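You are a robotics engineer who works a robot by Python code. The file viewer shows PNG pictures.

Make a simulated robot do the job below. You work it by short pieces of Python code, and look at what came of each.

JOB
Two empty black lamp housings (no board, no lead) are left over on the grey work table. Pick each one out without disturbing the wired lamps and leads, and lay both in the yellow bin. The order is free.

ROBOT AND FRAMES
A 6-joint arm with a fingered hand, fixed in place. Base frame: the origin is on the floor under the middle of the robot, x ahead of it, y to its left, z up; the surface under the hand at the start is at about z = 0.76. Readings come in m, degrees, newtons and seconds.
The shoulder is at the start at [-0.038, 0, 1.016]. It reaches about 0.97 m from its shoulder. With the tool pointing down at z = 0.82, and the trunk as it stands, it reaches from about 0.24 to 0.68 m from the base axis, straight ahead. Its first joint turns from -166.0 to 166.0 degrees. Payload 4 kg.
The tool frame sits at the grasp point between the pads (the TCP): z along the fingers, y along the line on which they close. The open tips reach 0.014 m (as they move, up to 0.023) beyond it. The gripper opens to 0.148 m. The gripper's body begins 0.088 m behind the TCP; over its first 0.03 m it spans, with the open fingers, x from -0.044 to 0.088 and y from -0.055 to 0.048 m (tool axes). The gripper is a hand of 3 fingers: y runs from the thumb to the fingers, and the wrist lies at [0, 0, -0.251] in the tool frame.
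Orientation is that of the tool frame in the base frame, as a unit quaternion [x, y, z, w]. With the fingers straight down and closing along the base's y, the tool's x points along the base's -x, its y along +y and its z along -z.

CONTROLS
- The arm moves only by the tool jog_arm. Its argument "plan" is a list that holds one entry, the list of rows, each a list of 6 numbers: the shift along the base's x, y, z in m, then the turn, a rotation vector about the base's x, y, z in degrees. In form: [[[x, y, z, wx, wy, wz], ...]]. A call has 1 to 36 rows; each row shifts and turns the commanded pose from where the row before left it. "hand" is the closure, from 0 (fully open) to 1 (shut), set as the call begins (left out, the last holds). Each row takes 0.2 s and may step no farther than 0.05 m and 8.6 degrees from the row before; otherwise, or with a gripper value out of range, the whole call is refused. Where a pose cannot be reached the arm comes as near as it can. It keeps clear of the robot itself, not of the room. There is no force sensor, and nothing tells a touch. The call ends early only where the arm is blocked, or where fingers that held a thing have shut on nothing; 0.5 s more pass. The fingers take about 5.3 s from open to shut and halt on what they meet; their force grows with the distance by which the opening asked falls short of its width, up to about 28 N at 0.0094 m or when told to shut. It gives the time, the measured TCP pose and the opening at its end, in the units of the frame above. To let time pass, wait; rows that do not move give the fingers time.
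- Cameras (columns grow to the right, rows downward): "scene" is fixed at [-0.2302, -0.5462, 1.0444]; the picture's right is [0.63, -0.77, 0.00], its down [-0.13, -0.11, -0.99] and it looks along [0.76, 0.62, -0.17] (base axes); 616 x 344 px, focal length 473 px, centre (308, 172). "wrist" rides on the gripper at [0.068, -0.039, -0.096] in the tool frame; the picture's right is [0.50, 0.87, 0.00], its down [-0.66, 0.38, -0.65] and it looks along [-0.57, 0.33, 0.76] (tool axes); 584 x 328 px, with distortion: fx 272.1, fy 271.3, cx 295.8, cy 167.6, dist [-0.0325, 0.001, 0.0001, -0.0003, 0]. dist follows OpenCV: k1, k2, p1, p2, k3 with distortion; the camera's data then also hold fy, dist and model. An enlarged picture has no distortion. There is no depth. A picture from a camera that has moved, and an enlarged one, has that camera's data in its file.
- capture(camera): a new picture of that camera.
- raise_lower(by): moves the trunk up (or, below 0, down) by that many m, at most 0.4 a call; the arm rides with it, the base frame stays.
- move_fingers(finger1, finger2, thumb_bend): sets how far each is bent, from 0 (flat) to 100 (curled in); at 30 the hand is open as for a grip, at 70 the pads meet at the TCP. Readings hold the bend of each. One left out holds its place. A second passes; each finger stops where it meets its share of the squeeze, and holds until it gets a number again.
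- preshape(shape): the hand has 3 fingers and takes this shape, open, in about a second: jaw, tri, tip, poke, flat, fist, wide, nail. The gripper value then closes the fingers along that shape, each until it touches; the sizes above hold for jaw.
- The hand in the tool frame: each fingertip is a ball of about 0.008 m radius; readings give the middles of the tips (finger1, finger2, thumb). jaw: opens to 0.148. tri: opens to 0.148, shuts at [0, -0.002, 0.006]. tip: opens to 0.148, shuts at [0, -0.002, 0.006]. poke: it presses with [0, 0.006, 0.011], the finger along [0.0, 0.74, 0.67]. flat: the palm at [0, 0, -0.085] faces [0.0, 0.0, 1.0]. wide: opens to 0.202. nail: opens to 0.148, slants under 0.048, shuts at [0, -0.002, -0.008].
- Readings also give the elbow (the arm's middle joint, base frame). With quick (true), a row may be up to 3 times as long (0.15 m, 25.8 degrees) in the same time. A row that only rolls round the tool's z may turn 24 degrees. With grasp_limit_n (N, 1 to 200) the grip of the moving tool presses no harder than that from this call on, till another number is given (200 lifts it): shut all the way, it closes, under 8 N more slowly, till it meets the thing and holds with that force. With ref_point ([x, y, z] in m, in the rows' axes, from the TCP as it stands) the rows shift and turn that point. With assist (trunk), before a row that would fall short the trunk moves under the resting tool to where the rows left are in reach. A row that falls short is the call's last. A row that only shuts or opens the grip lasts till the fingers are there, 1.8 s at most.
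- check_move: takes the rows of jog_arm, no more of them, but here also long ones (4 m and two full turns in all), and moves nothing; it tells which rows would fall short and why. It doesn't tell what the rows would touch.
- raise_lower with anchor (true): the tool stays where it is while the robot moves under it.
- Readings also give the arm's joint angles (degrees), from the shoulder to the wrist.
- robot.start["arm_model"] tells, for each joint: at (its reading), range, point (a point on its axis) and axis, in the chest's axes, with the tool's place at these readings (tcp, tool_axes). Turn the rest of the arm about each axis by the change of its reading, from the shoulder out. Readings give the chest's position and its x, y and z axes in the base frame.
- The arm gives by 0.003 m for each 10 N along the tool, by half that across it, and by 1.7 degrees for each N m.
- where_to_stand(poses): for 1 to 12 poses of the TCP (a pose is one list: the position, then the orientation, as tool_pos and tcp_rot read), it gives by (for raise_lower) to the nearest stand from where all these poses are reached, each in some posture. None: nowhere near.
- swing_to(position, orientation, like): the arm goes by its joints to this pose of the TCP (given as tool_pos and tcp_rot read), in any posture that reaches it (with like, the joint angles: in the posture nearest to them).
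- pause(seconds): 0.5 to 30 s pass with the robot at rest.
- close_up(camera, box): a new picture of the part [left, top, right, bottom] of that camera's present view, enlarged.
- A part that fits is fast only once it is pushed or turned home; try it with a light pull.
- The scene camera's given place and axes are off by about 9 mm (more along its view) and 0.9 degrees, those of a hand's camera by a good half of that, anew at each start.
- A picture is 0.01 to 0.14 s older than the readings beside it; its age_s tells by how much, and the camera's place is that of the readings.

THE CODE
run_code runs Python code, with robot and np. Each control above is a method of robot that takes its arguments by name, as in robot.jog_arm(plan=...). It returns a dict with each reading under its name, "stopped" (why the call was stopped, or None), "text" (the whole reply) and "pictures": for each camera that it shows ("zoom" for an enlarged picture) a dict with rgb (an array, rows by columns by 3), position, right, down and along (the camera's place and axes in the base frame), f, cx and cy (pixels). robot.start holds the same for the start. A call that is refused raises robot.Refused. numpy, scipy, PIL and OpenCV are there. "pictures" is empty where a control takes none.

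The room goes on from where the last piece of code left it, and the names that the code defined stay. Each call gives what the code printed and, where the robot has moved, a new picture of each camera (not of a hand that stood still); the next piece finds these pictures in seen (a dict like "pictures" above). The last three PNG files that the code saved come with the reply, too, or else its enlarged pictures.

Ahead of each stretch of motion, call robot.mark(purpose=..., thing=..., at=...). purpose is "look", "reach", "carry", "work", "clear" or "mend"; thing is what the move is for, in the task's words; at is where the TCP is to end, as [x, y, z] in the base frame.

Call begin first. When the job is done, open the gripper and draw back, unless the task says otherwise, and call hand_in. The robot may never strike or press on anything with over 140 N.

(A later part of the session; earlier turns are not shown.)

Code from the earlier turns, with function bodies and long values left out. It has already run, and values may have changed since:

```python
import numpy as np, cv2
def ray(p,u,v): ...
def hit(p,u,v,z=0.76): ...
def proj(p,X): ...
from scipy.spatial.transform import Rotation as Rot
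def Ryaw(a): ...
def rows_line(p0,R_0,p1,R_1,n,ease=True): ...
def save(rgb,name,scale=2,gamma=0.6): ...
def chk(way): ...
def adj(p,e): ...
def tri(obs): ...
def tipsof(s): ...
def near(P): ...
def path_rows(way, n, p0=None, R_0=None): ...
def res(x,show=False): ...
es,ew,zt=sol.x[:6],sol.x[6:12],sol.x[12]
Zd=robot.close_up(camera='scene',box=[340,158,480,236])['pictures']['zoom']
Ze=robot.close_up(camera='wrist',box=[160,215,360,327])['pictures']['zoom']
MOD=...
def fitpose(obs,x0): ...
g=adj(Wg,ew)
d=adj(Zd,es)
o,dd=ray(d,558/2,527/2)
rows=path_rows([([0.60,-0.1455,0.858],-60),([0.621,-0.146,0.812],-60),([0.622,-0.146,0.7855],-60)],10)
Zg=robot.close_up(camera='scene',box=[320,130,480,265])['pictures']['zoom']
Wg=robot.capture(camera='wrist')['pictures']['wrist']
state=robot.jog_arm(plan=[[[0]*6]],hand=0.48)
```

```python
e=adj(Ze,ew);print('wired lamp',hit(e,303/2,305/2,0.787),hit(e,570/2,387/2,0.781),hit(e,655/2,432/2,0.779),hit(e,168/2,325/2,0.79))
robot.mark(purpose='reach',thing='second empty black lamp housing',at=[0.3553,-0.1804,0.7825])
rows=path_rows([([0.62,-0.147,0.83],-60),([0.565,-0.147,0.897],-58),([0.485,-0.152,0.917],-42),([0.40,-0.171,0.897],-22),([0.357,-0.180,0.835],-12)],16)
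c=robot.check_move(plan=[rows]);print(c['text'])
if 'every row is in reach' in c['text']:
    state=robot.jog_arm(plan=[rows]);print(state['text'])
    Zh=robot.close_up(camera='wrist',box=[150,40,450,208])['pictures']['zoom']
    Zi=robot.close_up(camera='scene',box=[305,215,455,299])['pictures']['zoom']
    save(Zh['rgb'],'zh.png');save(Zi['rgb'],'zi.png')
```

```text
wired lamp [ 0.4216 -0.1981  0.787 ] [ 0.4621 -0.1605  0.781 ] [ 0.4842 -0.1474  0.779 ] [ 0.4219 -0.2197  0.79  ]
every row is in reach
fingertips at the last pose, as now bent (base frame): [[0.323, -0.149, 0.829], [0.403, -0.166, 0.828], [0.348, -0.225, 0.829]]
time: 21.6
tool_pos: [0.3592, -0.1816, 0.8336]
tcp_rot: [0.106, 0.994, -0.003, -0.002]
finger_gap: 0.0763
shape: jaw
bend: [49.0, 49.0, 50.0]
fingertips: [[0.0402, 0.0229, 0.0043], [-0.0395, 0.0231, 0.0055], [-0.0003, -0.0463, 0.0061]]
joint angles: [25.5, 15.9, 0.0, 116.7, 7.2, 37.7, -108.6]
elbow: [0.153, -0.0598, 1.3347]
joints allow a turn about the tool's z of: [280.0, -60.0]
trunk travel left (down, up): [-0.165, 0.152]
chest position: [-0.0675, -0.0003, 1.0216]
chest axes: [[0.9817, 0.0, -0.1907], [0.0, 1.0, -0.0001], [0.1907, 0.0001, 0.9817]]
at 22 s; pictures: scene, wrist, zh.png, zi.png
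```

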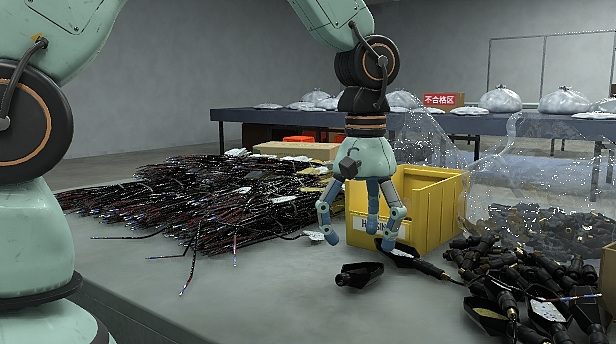

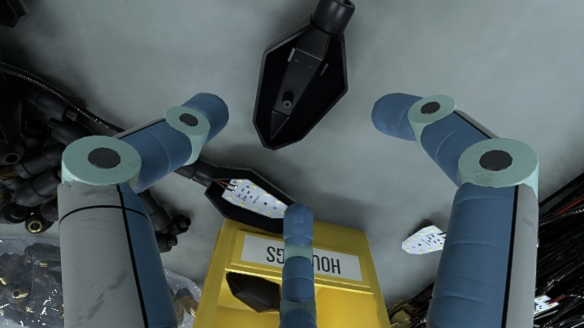

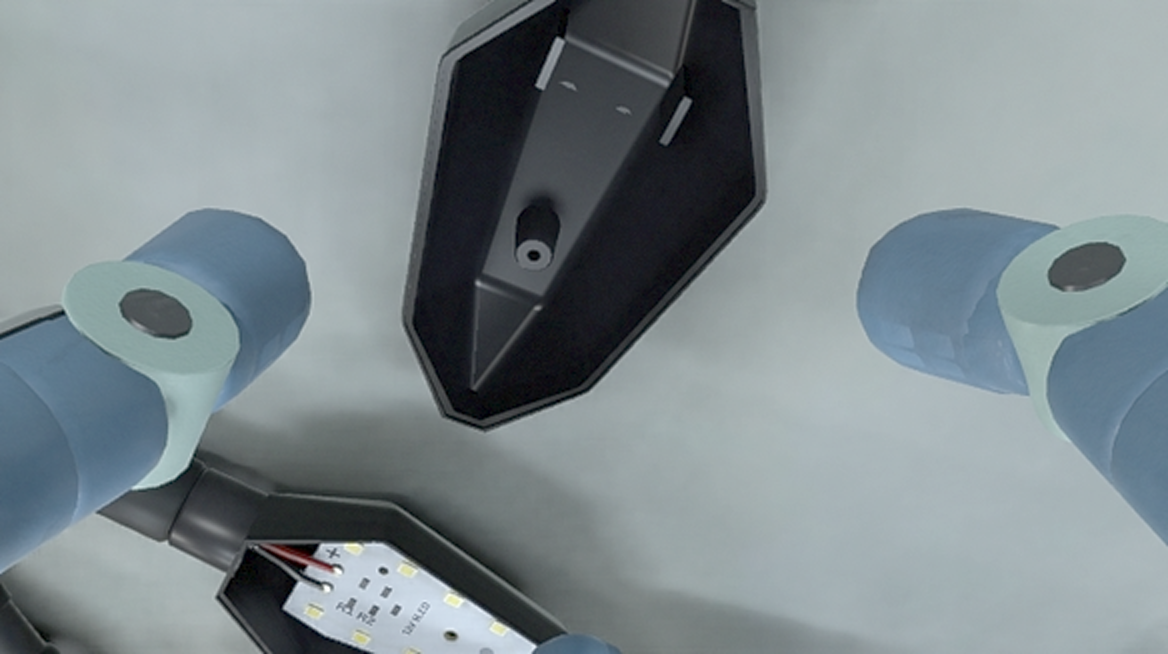

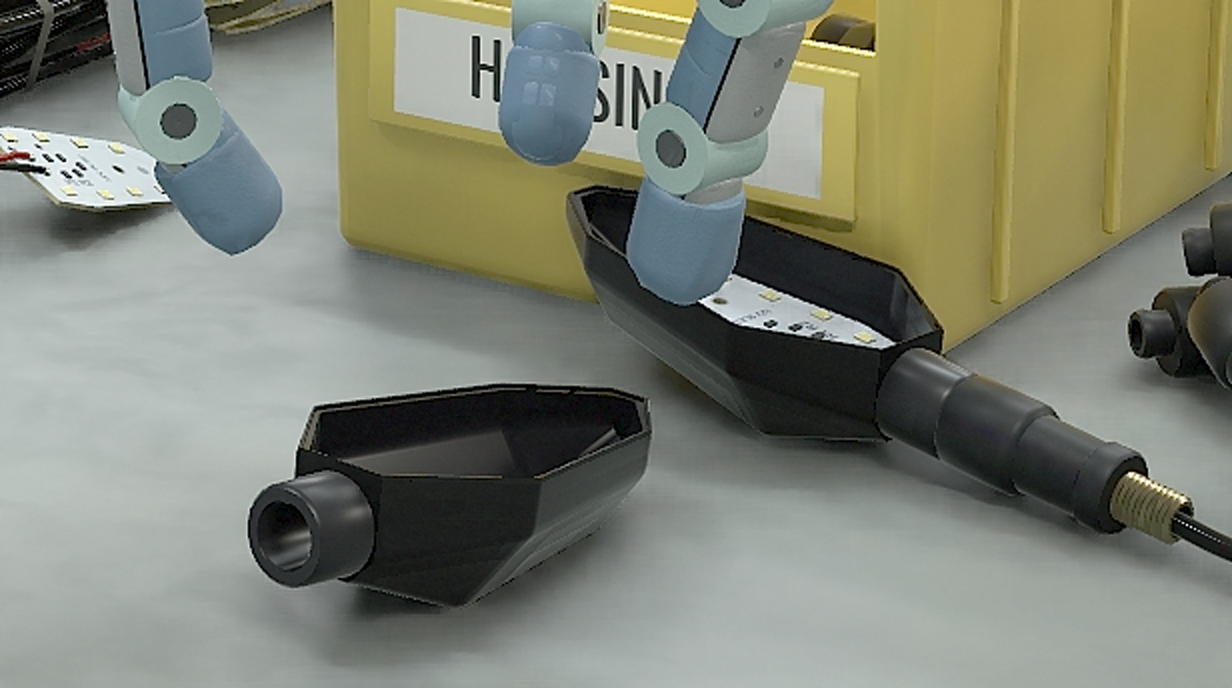

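```python
h=adj(Zh,ew);i_=adj(Zi,es)
for n,a,b in [('B1',(763,200),(313,405)),('B2',(588,391),(503,383)),('B3',(486,430),(612,388)),('B4',(443,416),(649,398)),('B5',(403,323),(651,431)),('B6',(443,58),(541,480)),('W near',(378,538),(727,331)),('W neck',(246,541),(881,350))]:
    print(n,tri([(h,a[0]/2,a[1]/2),(i_,b[0]/2,b[1]/2)]))
```

```text
B1 [ 0.3352 -0.1597  0.7879]
B2 [ 0.3796 -0.1722  0.7816]
B3 [ 0.3954 -0.1867  0.7791]
B4 [ 0.3949 -0.195   0.7792]
B5 [ 0.3769 -0.2059  0.7808]
B6 [ 0.3311 -0.2097  0.7869]
W near [ 0.4192 -0.1996  0.7872]
W neck [ 0.4321 -0.2245  0.7845]
at 22 s; pictures: none, as the robot has not moved
```

```python
cmd=np.array([0.3573,-0.1795,0.8352]);cyaw=-12
def go(way,n,**k):
    global cmd,cyaw,state
    rows=path_rows(way,n,cmd,Ryaw(cyaw))
    c=robot.check_move(plan=[rows])
    assert 'every row is in reach' in c['text'],c['text']
    state=robot.jog_arm(plan=[rows],**k);cmd=np.array(way[-1][0]);cyaw=way[-1][1]
    print(state['text'])
robot.mark(purpose='reach',thing='second empty black lamp housing',at=[0.3545,-0.1804,0.7828])
go([([0.3546,-0.1804,0.808],-12),([0.3545,-0.1804,0.7828],-12)],5)
Zh=robot.close_up(camera='wrist',box=[150,50,450,218])['pictures']['zoom']
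Zi=robot.close_up(camera='scene',box=[305,215,455,299])['pictures']['zoom']
save(Zh['rgb'],'zh.png');save(Zi['rgb'],'zi.png')
```

```text
time: 22.9
tool_pos: [0.3546, -0.1823, 0.7816]
tcp_rot: [0.107, 0.994, -0.002, -0.003]
finger_gap: 0.0763
shape: jaw
bend: [49.0, 49.0, 50.0]
fingertips: [[0.0402, 0.0229, 0.0043], [-0.0395, 0.0231, 0.0055], [-0.0003, -0.0463, 0.0061]]
joint angles: [25.1, 21.8, 0.0, 118.6, 8.6, 30.1, -110.0]
elbow: [0.1813, -0.0743, 1.3123]
joints allow a turn about the tool's z of: [280.0, -60.0]
trunk travel left (down, up): [-0.165, 0.152]
chest position: [-0.0674, -0.0004, 1.0216]
chest axes: [[0.9816, 0.0, -0.1908], [0.0, 1.0, 0.0], [0.1908, 0.0, 0.9816]]
at 23 s; pictures: scene, wrist, zh.png, zi.png
```

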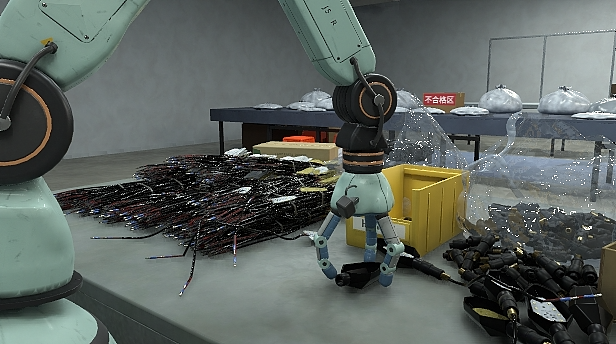

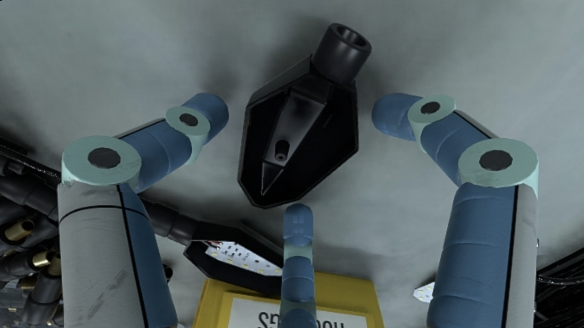

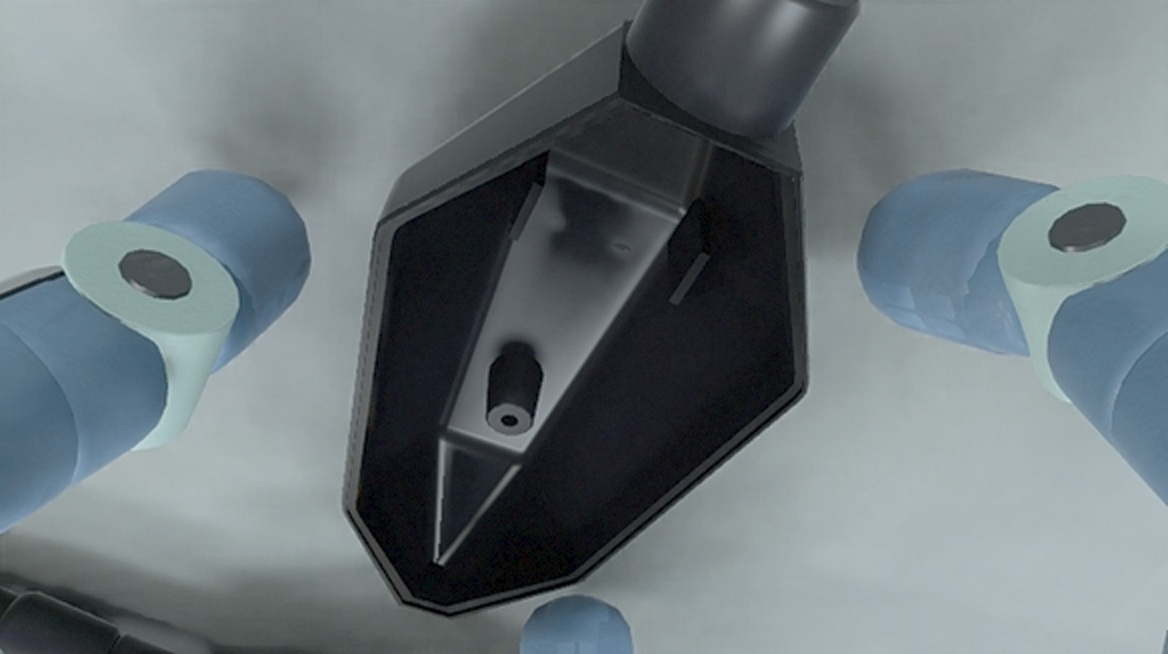

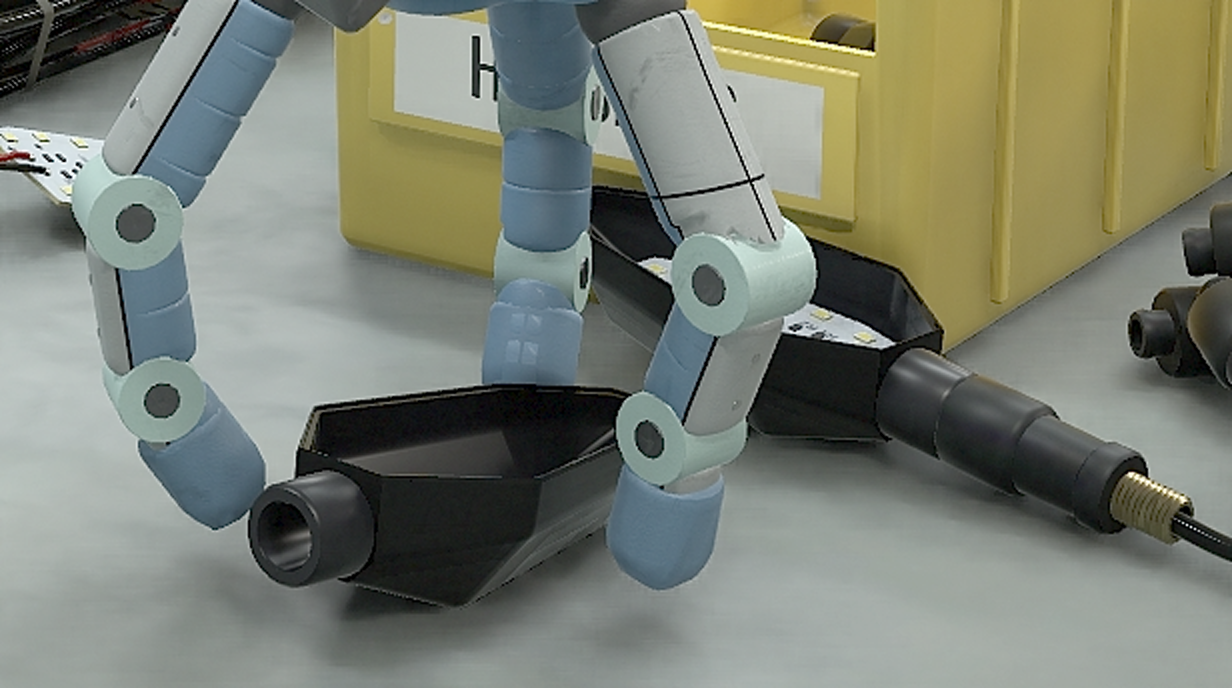

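```python
state=robot.jog_arm(plan=[[[0,0.001,0.0005,0,0,0]]+[[0]*6]*5],hand=1.0,grasp_limit_n=9)
cmd=cmd+[0,0.001,0.0005]
print(state['text'])
Zi=robot.close_up(camera='scene',box=[305,215,455,299])['pictures']['zoom'];save(Zi['rgb'],'zi.png')
```

```text
time: 24.6
tool_pos: [0.3534, -0.1811, 0.7815]
tcp_rot: [0.107, 0.994, -0.002, -0.003]
finger_gap: 0.0519
shape: jaw
bend: [57.0, 57.0, 56.0]
fingertips: [[0.0281, 0.0181, 0.0047], [-0.0276, 0.0182, 0.0044], [0.0001, -0.0337, 0.0056]]
joint angles: [25.1, 21.6, 0.0, 118.8, 8.7, 30.0, -109.9]
elbow: [0.1774, -0.0745, 1.3142]
joints allow a turn about the tool's z of: [280.0, -60.0]
trunk travel left (down, up): [-0.165, 0.152]
chest position: [-0.0674, -0.0004, 1.0216]
chest axes: [[0.9816, 0.0, -0.1907], [0.0, 1.0, 0.0], [0.1907, 0.0, 0.9816]]
at 25 s; pictures: scene, wrist, zi.png
```

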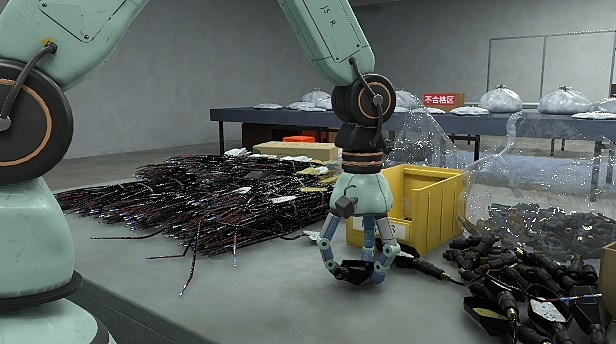

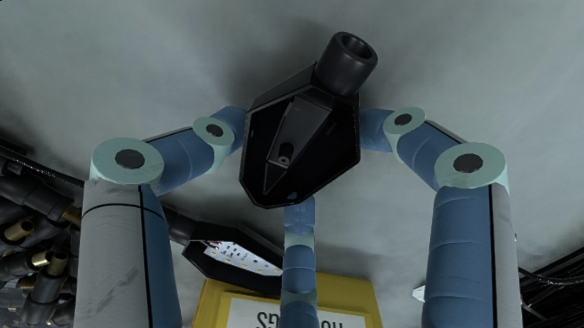

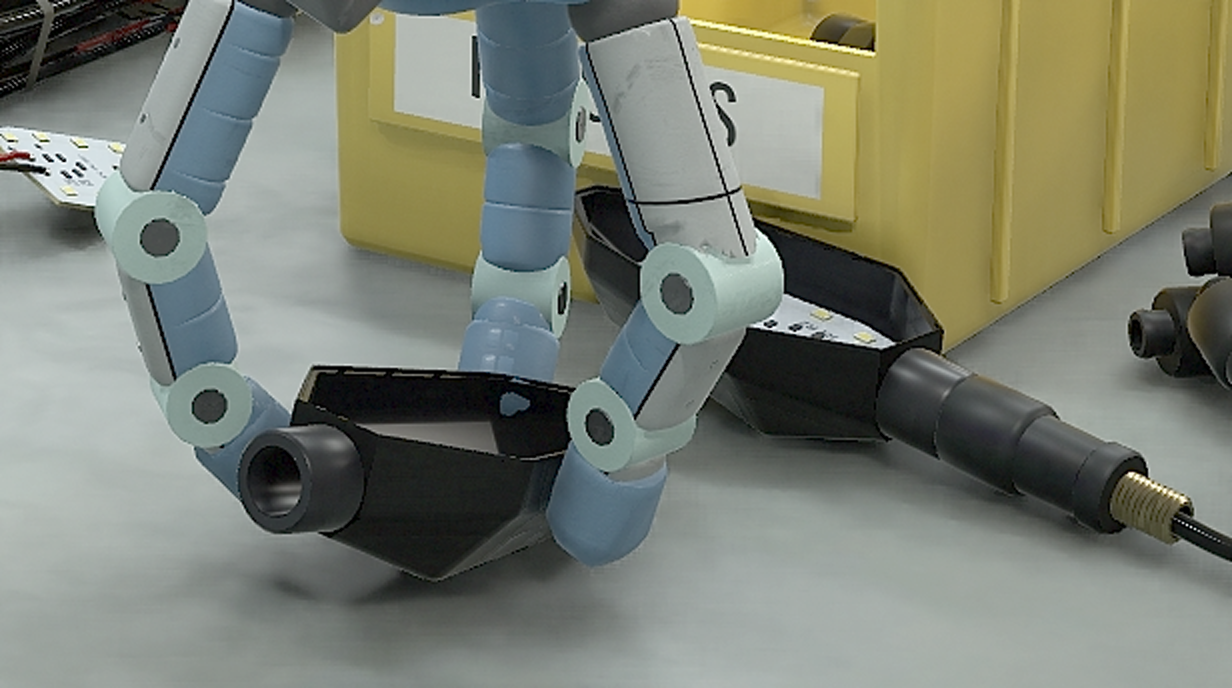

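```python
robot.mark(purpose='carry',thing='second empty black lamp housing to the yellow bin',at=[0.555,-0.128,0.784])
go([([0.3547,-0.1792,0.80],-12),([0.362,-0.172,0.835],-10.5)],5)
Zh=robot.close_up(camera='wrist',box=[130,20,470,211])['pictures']['zoom']
Zi=robot.close_up(camera='scene',box=[305,195,435,268])['pictures']['zoom']
Zj=robot.close_up(camera='wrist',box=[190,215,390,327])['pictures']['zoom']
save(Zh['rgb'],'zh.png');save(Zi['rgb'],'zi.png');save(Zj['rgb'],'zj.png')
```

```text
time: 26.1
tool_pos: [0.3633, -0.1727, 0.8345]
tcp_rot: [0.093, 0.996, -0.003, -0.001]
finger_gap: 0.0225
shape: jaw
bend: [71.0, 71.0, 65.0]
fingertips: [[0.0083, 0.0049, 0.0007], [-0.0091, 0.0058, 0.0005], [0.0002, -0.0106, 0.0016]]
joint angles: [24.2, 15.5, 0.0, 117.1, 6.8, 37.3, -108.5]
elbow: [0.1542, -0.051, 1.335]
joints allow a turn about the tool's z of: [280.0, -60.0]
trunk travel left (down, up): [-0.165, 0.152]
chest position: [-0.0674, -0.0005, 1.0216]
chest axes: [[0.9816, 0.0, -0.1907], [0.0, 1.0, 0.0001], [0.1907, -0.0001, 0.9816]]
at 26 s; pictures: scene, wrist, zh.png, zi.png, zj.png
```

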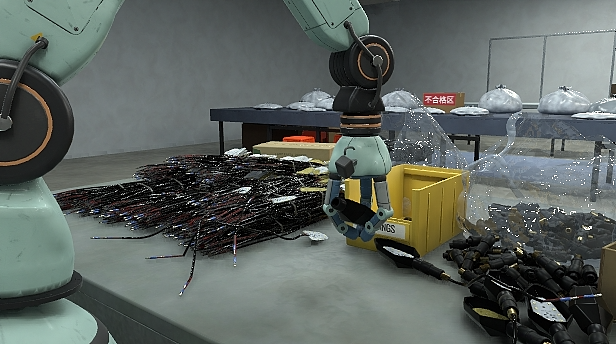

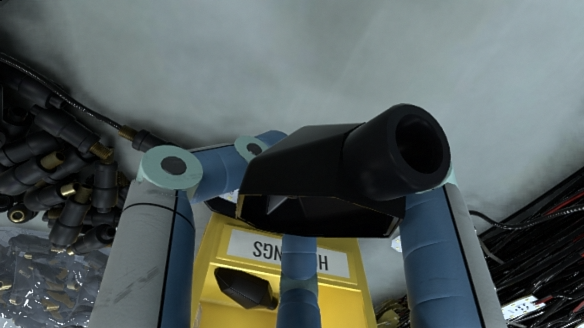

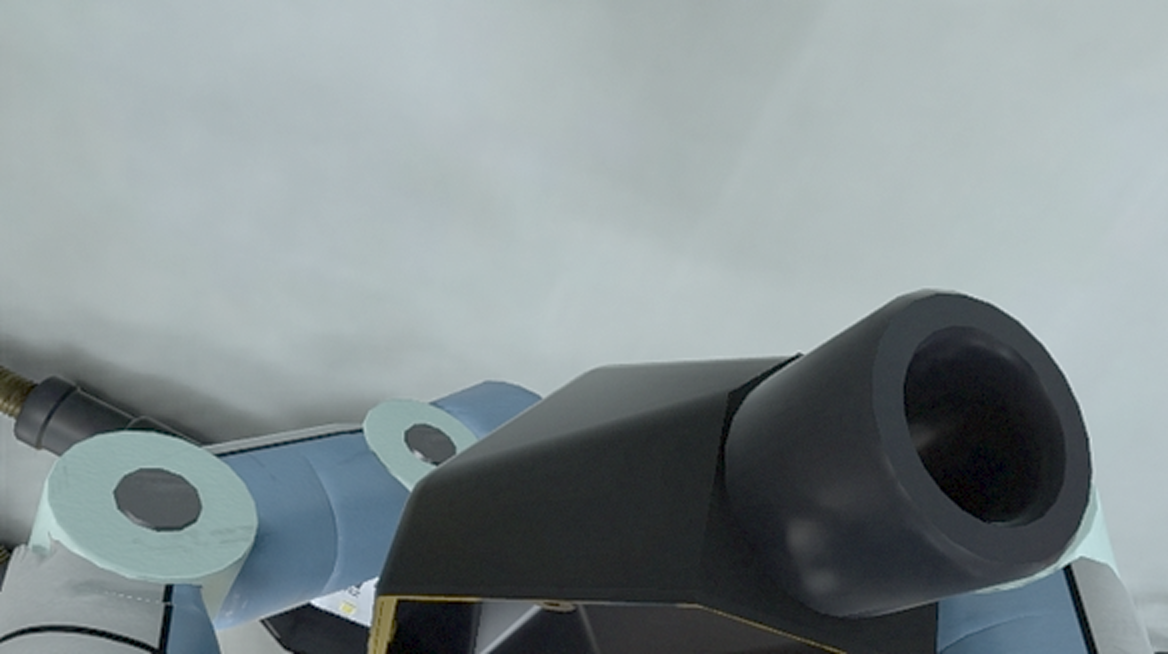

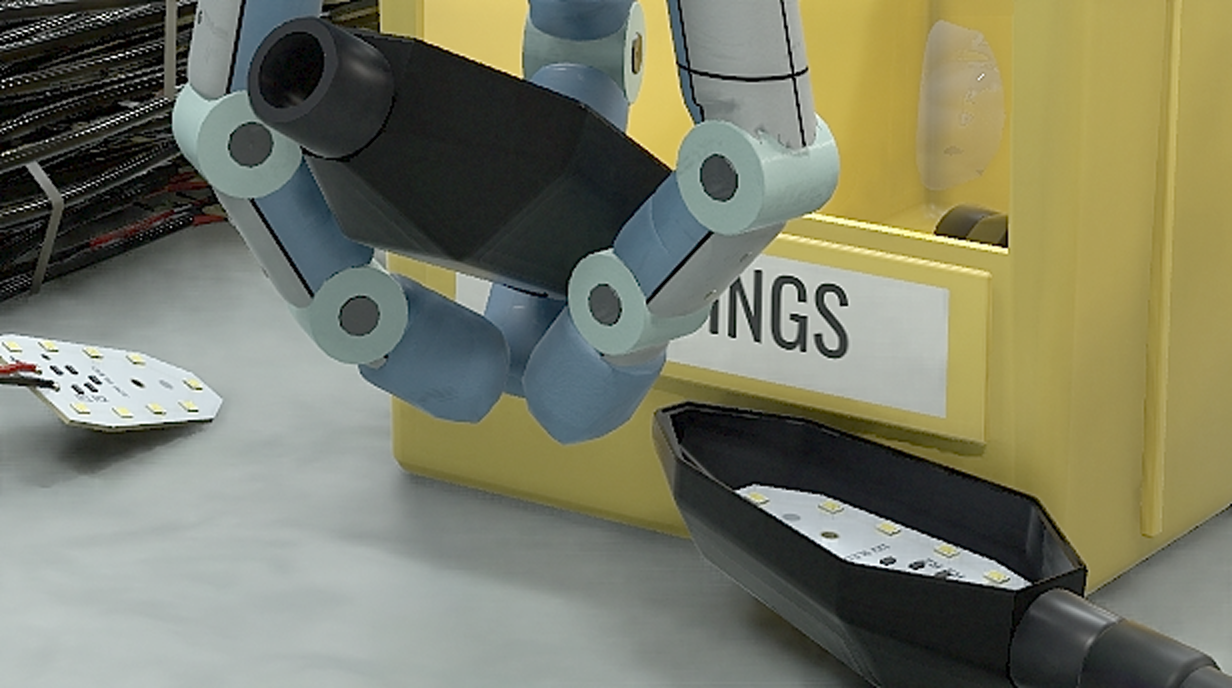

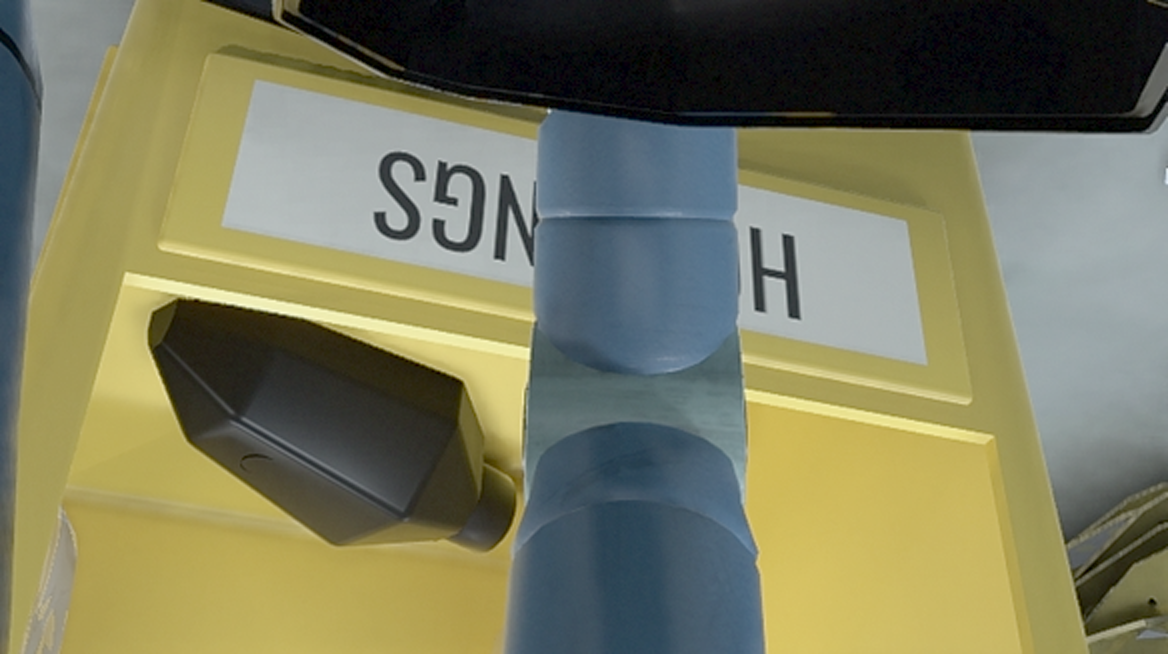

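```python
r_=robot.close_up(camera='scene',box=[295,165,435,250]);print(r_['text']);Zk=r_['pictures']['zoom']
Wk=robot.capture(camera='wrist')['pictures']['wrist']
save(Zk['rgb'],'zk.png');save(Wk['rgb'],'wk.png')
MOD['A7']=(0,0.0105,0);MOD['C']=(0.032,0,0.013)
h=adj(Zh,ew);i_=adj(Zi,es)
x,f=fitpose([(h,'At2',(598,367)),(h,'A6',(378,598)),(h,'A7',(700,605)),(i_,'At2',(463,266)),(i_,'A6',(584,104)),(i_,'A7',(415,39)),(i_,'At1',(345,238))],[0.33,-0.17,0.88,3.1,0,0])
print(f,Rot.from_rotvec(x[3:]).as_euler('ZYX',degrees=True))
for n in MOD: print(n,Rot.from_rotvec(x[3:]).apply(MOD[n])+x[:3]-state['tool_pos'])
j=adj(Zj,ew)
for uv in [(178,299),(306,318),(460,380)]: print('first housing',hit(j,uv[0]/2,uv[1]/2,0.763))
```

```text
4.05 times; it has an f, cx and cy of its own
[-0.8276 -0.701   7.4864 -3.5823 -6.3148  0.21   -2.4454 -7.9101 -5.4252
 -5.6595  2.4009  2.8262  5.2234  1.786 ] [-14.5848  29.8311 170.5351]
A1 [-0.0152  0.0273  0.0421]
A2 [0.0221 0.0095 0.0203]
A3 [ 0.0346 -0.0071  0.0135]
A4 [ 0.0331 -0.0158  0.0148]
A5 [ 0.0162 -0.0248  0.0253]
A6 [-0.0238 -0.0225  0.0493]
At1 [-0.031   0.0122  0.0219]
At2 [-0.0348 -0.0092  0.025 ]
At3 [ 0.0098 -0.0015  0.0044]
At4 [ 0.0075 -0.0152  0.0064]
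N [-0.0531  0.0089  0.0505]
A7 [-0.0372 -0.0037  0.0566]
C [-0.0153 -0.0009  0.0281]
first housing [ 0.606  -0.1887  0.763 ]
first housing [ 0.6038 -0.1615  0.763 ]
first housing [ 0.6179 -0.1232  0.763 ]
at 26 s; pictures: zk.png, wk.png
```

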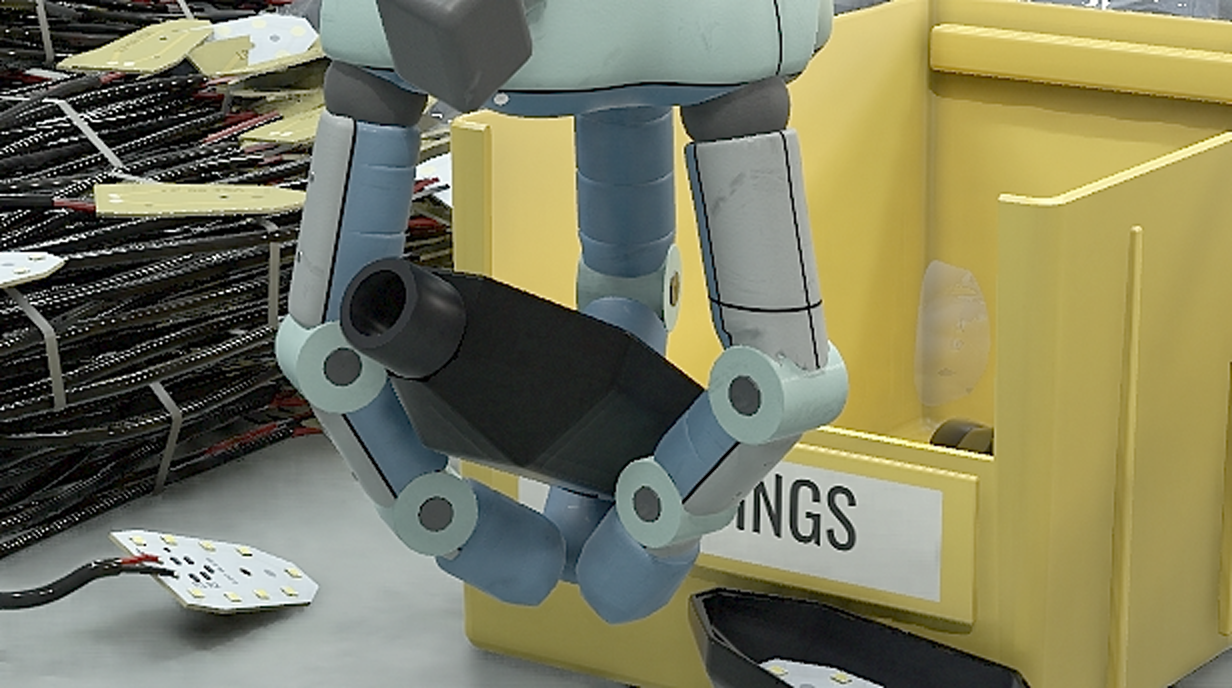

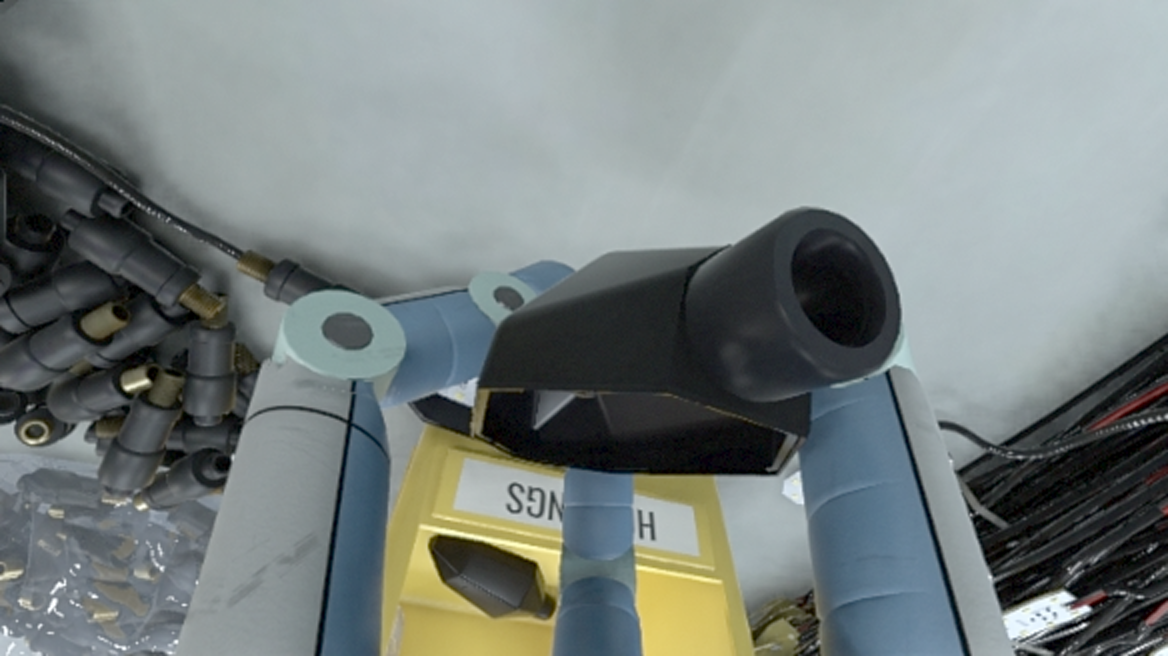

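```python
robot.mark(purpose='carry',thing='second empty black lamp housing to the yellow bin',at=[0.559,-0.128,0.779])
go([([0.41,-0.14,0.86],-5),([0.47,-0.129,0.867],-1),([0.535,-0.128,0.86],0),([0.558,-0.128,0.835],0)],15)
Zg=robot.close_up(camera='scene',box=[320,130,480,265])['pictures']['zoom']
Wg=robot.capture(camera='wrist')['pictures']['wrist']
save(Zg['rgb'],'zg.png',gamma=0.8);save(Wg['rgb'],'wg.png',gamma=0.8)
```

```text
time: 29.5
tool_pos: [0.5581, -0.1282, 0.8333]
tcp_rot: [0.002, 1.0, -0.002, 0.001]
finger_gap: 0.0141
shape: jaw
bend: [72.0, 71.0, 67.0]
fingertips: [[0.0049, 0.0032, 0.0013], [-0.0081, 0.0051, 0.0021], [0.0, -0.0103, 0.0033]]
joint angles: [12.6, 36.2, 0.0, 76.6, 2.7, 56.2, -103.7]
elbow: [0.2595, -0.056, 1.2429]
joints allow a turn about the tool's z of: [270.0, -70.0]
trunk travel left (down, up): [-0.165, 0.152]
chest position: [-0.0674, -0.0004, 1.0216]
chest axes: [[0.9816, 0.0, -0.1908], [0.0, 1.0, 0.0], [0.1908, 0.0, 0.9816]]
at 30 s; pictures: scene, wrist, zg.png, wg.png
```

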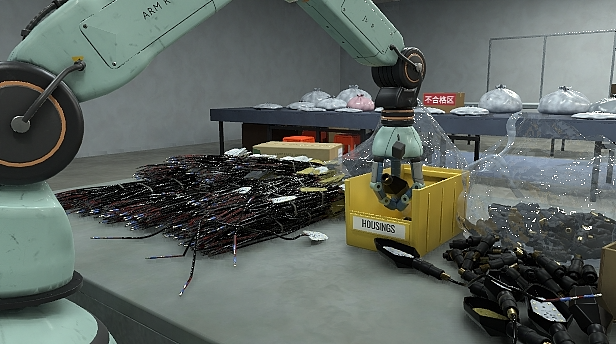

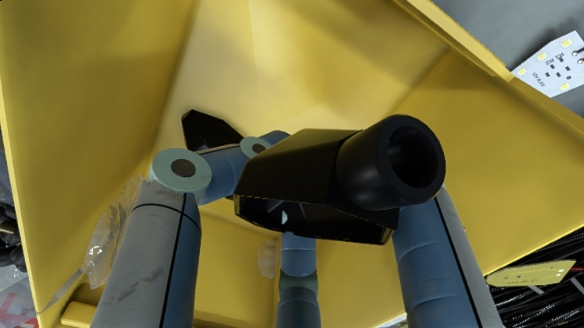

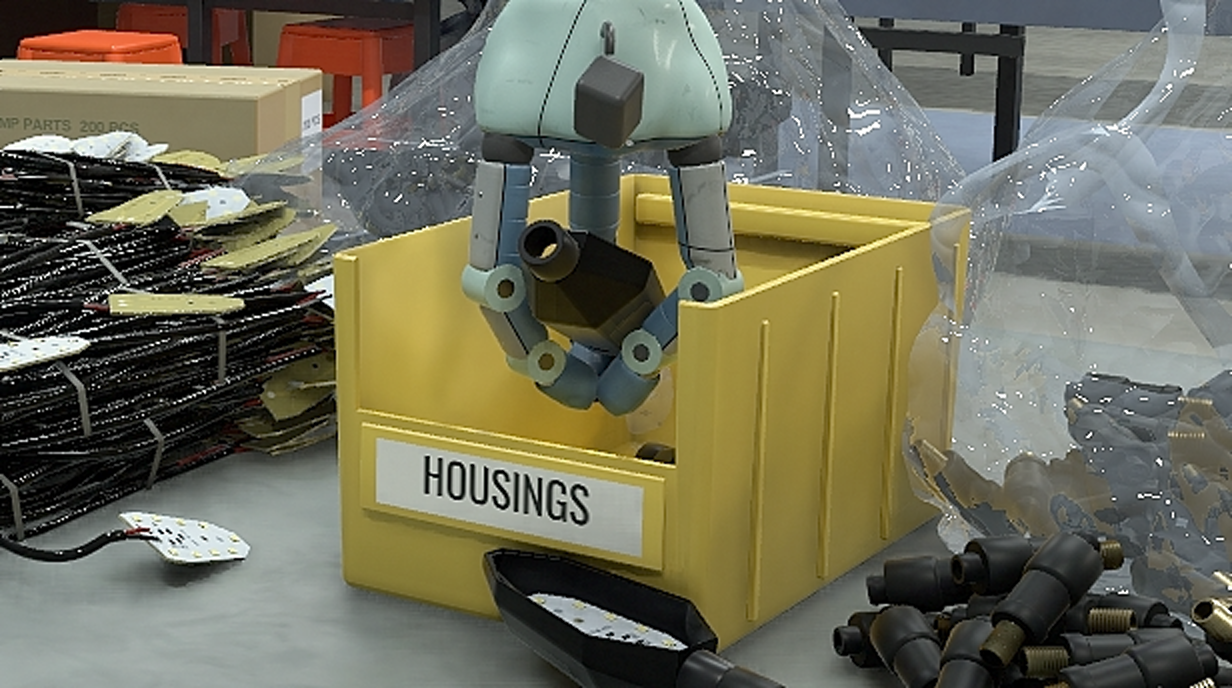

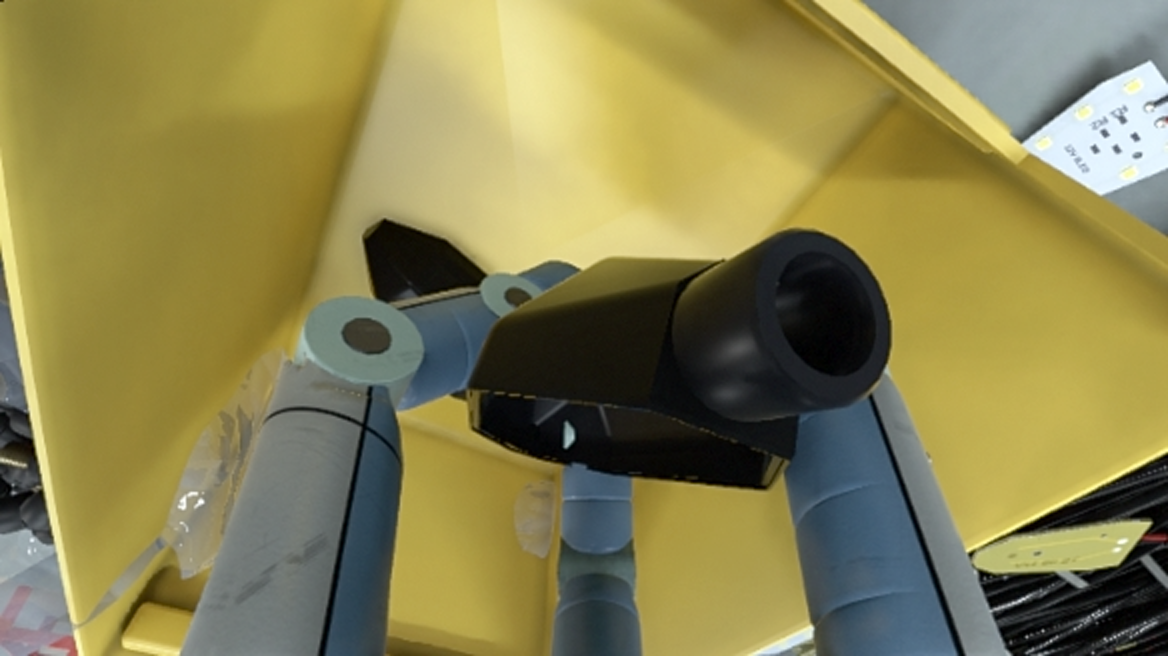

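```python
go([([0.559,-0.127,0.781],0)],5)
robot.mark(purpose='clear',thing='second empty black lamp housing',at=[0.559,-0.127,0.83])
state=robot.jog_arm(plan=[[[0]*6]*4],hand=0.49);print(state['text'])
Wg=robot.capture(camera='wrist')['pictures']['wrist'];save(Wg['rgb'],'wg.png',gamma=0.7)
```

```text
time: 30.9
tool_pos: [0.5601, -0.1267, 0.7801]
tcp_rot: [0.002, 1.0, -0.002, 0.001]
finger_gap: 0.0141
shape: jaw
bend: [72.0, 71.0, 67.0]
fingertips: [[0.0049, 0.0032, 0.0013], [-0.0081, 0.0051, 0.0021], [0.0, -0.0103, 0.0033]]
joint angles: [12.2, 40.9, 0.0, 77.2, 2.8, 50.9, -103.6]
elbow: [0.2738, -0.0608, 1.2186]
joints allow a turn about the tool's z of: [270.0, -70.0]
trunk travel left (down, up): [-0.165, 0.152]
chest position: [-0.0674, -0.0004, 1.0216]
chest axes: [[0.9816, 0.0, -0.1908], [0.0, 1.0, 0.0], [0.1908, 0.0, 0.9816]]
time: 32.8
tool_pos: [0.5601, -0.1268, 0.7805]
tcp_rot: [0.002, 1.0, -0.002, 0.001]
finger_gap: 0.0746
shape: jaw
bend: [50.0, 50.0, 50.0]
fingertips: [[0.0396, 0.0226, 0.0062], [-0.0392, 0.0234, 0.006], [0.0002, -0.0461, 0.0062]]
joint angles: [12.2, 40.8, 0.0, 77.3, 2.8, 50.8, -103.6]
elbow: [0.2739, -0.0584, 1.2188]
joints allow a turn about the tool's z of: [270.0, -70.0]
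trunk travel left (down, up): [-0.165, 0.152]
chest position: [-0.0674, -0.0004, 1.0216]
chest axes: [[0.9816, 0.0, -0.1907], [0.0, 1.0, 0.0], [0.1907, 0.0, 0.9816]]
at 33 s; pictures: scene, wrist, wg.png
```

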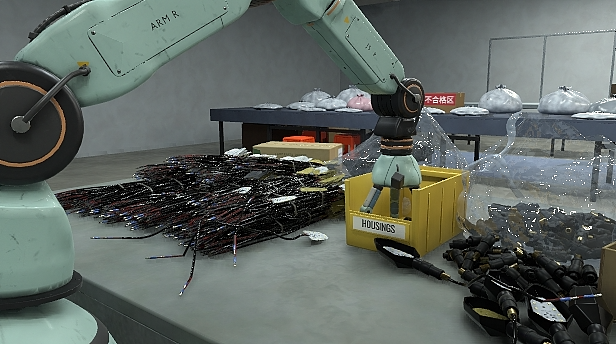

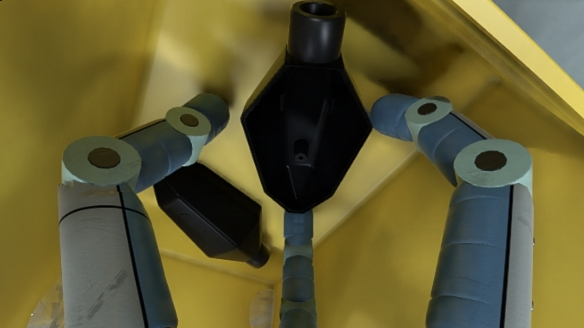

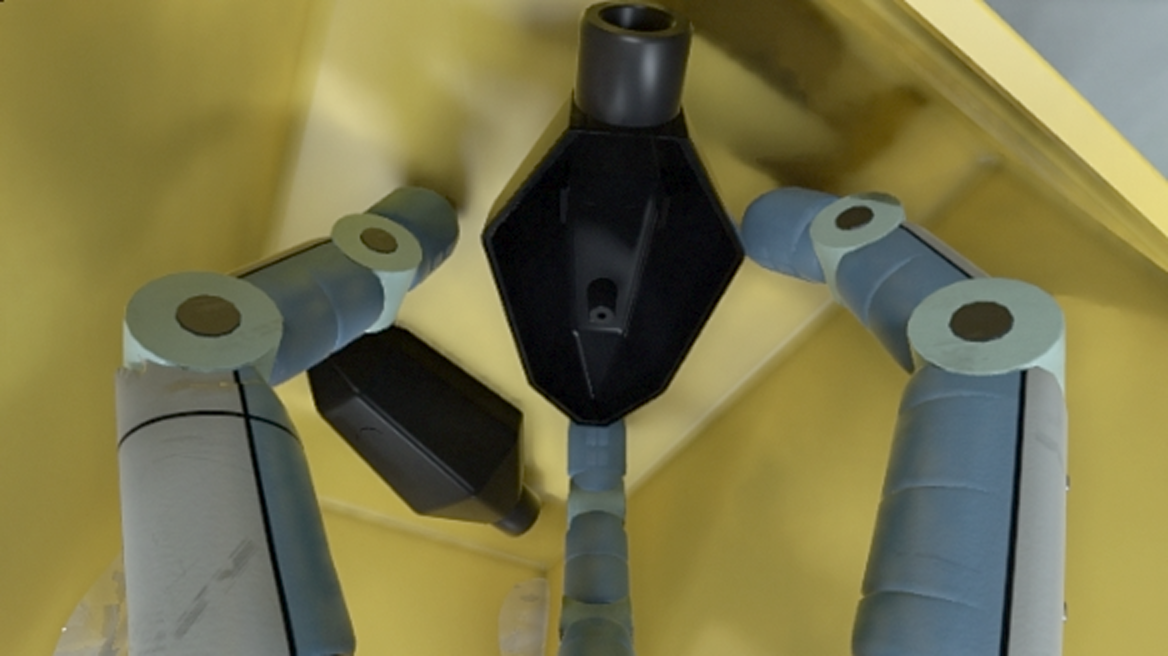

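```python
g=adj(Wg,ew);MOD['A0']=(0,-0.0105,0)
x,f=fitpose([(g,'A6',(482,238)),(g,'A1',(745,254)),(g,'A5',(528,387)),(g,'A2',(667,394)),(g,'A4',(580,424)),(g,'A3',(611,425)),(g,'A7',(569,129)),(g,'A0',(689,136))],np.r_[0.53,-0.14,0.79,(Rot.from_euler('ZYX',[27,5,180],degrees=True)).as_rotvec()])
print(f,Rot.from_rotvec(x[3:]).as_euler('ZYX',degrees=True))
for n in MOD: print(n,Rot.from_rotvec(x[3:]).apply(MOD[n])+x[:3])
print(tipsof(state))
Rh=Rot.from_rotvec(x[3:])
for sh in [(0,0),(0.004,0.002),(0.007,0.004),(0.009,0.006),(0.005,0.008)]:
    print(sh,[round(near(Rh.inv().apply(t+[*sh,0]-x[:3])[:2])[0]-0.009,4) for t in tipsof(state)])
Zh=robot.close_up(camera='wrist',box=[220,160,380,250])['pictures']['zoom'];save(Zh['rgb'],'zh.png',gamma=0.5)
```

```text
[-0.3382 -4.8501  2.1336 -5.43   -0.0352 -0.8839  0.8574 -1.4599 -1.2845
  1.926  -0.2974  2.0526 -2.22    3.7689  1.1251  4.3489] [ 25.989    4.7474 178.66  ]
A1 [ 0.5217 -0.1144  0.7893]
A2 [ 0.5663 -0.1014  0.7857]
A3 [ 0.5878 -0.1055  0.7845]
A4 [ 0.5917 -0.1136  0.7848]
A5 [ 0.5818 -0.133   0.7865]
A6 [ 0.5441 -0.1602  0.7905]
At1 [ 0.5264 -0.1289  0.7637]
At2 [ 0.5361 -0.1487  0.7643]
At3 [ 0.5697 -0.1121  0.7657]
At4 [ 0.5759 -0.1247  0.766 ]
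N [ 0.5034 -0.152   0.7796]
A7 [ 0.5205 -0.155   0.7917]
C [ 0.5437 -0.1324  0.7759]
A0 [ 0.5112 -0.1362  0.7912]
[[ 0.5206 -0.1041  0.7741]
 [ 0.5994 -0.1036  0.7745]
 [ 0.5597 -0.1729  0.7745]]
(0, 0) [np.float64(0.0015), np.float64(0.0021), np.float64(0.0101)]
(0.004, 0.002) [np.float64(0.0023), np.float64(0.0066), np.float64(0.0108)]
(0.007, 0.004) [np.float64(0.0034), np.float64(0.0101), np.float64(0.0109)]
(0.009, 0.006) [np.float64(0.0048), np.float64(0.0128), np.float64(0.0105)]
(0.005, 0.008) [np.float64(0.0078), np.float64(0.0102), np.float64(0.0065)]
at 33 s; pictures: zh.png
```

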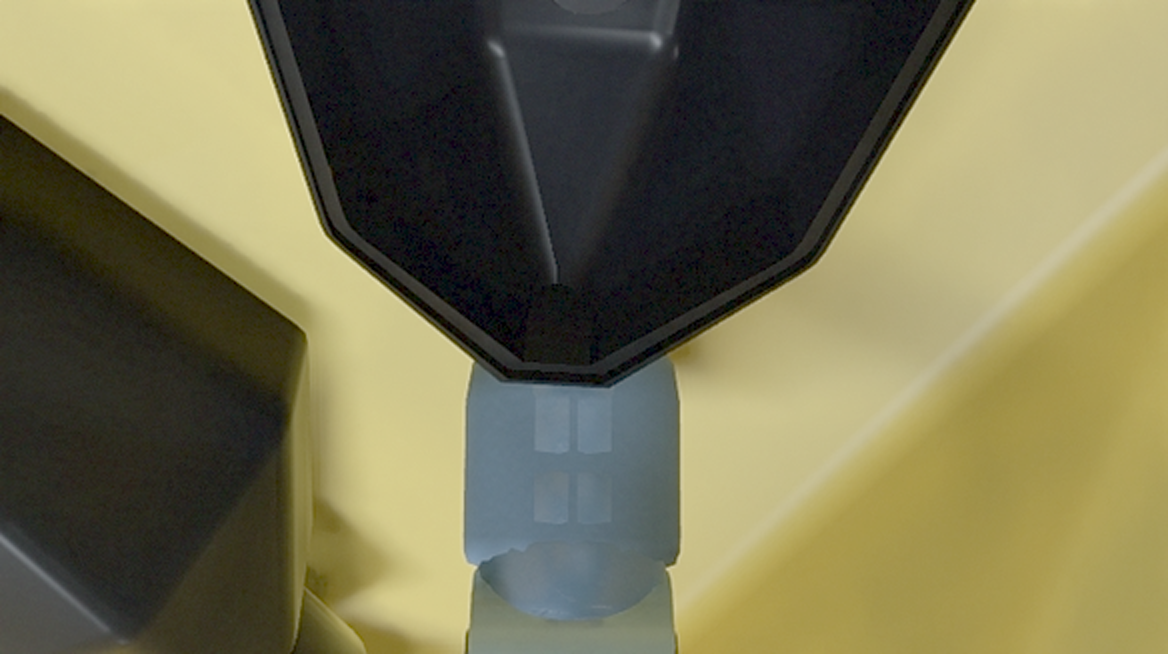

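```python
robot.mark(purpose='clear',thing='both housings in the yellow bin',at=[0.53,-0.125,0.98])
rows=[[0.004,0.005,0.002,0,0,0],[0.001,0.001,0.008,0,0,0],[0,0,0.016,0,0,0],[0,-0.001,0.024,0,0,0],[0,-0.002,0.03,0,0,0],[-0.002,-0.001,0.03,0,0,0],[-0.004,0,0.027,0,0,0]]
state=robot.jog_arm(plan=[rows]);cmd=cmd+np.sum(rows,0)[:3];print(state['stopped'],state['tool_pos'])
if not state['stopped']:
    go([([0.53,-0.125,0.98],0)],7,hand=0.0)
Zm=robot.close_up(camera='wrist',box=[130,0,470,191])['pictures']['zoom'];save(Zm['rgb'],'zm.png',gamma=0.7)
Se=robot.capture(camera='scene')['pictures']['scene'];S0=robot.start['pictures']['scene']
df=np.abs(cv2.GaussianBlur(Se['rgb'],(3,3),0).astype(int)-cv2.GaussianBlur(S0['rgb'],(3,3),0).astype(int))
save(np.clip(df*4,0,255),'diff.png',gamma=1)
```

```text
None [0.5594, -0.1247, 0.9164]
time: 36.5
tool_pos: [0.5301, -0.1223, 0.9778]
tcp_rot: [0.002, 1.0, -0.002, 0.003]
finger_gap: 0.1473
shape: jaw
bend: [30.0, 30.0, 31.0]
fingertips: [[0.0711, 0.0413, 0.0059], [-0.0708, 0.042, 0.0061], [-0.0003, -0.0821, 0.006]]
joint angles: [13.3, 23.1, 0.0, 75.0, 2.5, 70.9, -103.7]
elbow: [0.1986, -0.0402, 1.305]
joints allow a turn about the tool's z of: [270.0, -60.0]
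trunk travel left (down, up): [-0.165, 0.152]
chest position: [-0.0674, -0.0004, 1.0216]
chest axes: [[0.9816, 0.0, -0.1908], [0.0, 1.0, 0.0], [0.1908, 0.0, 0.9816]]
at 36 s; pictures: scene, wrist, zm.png, diff.png
```

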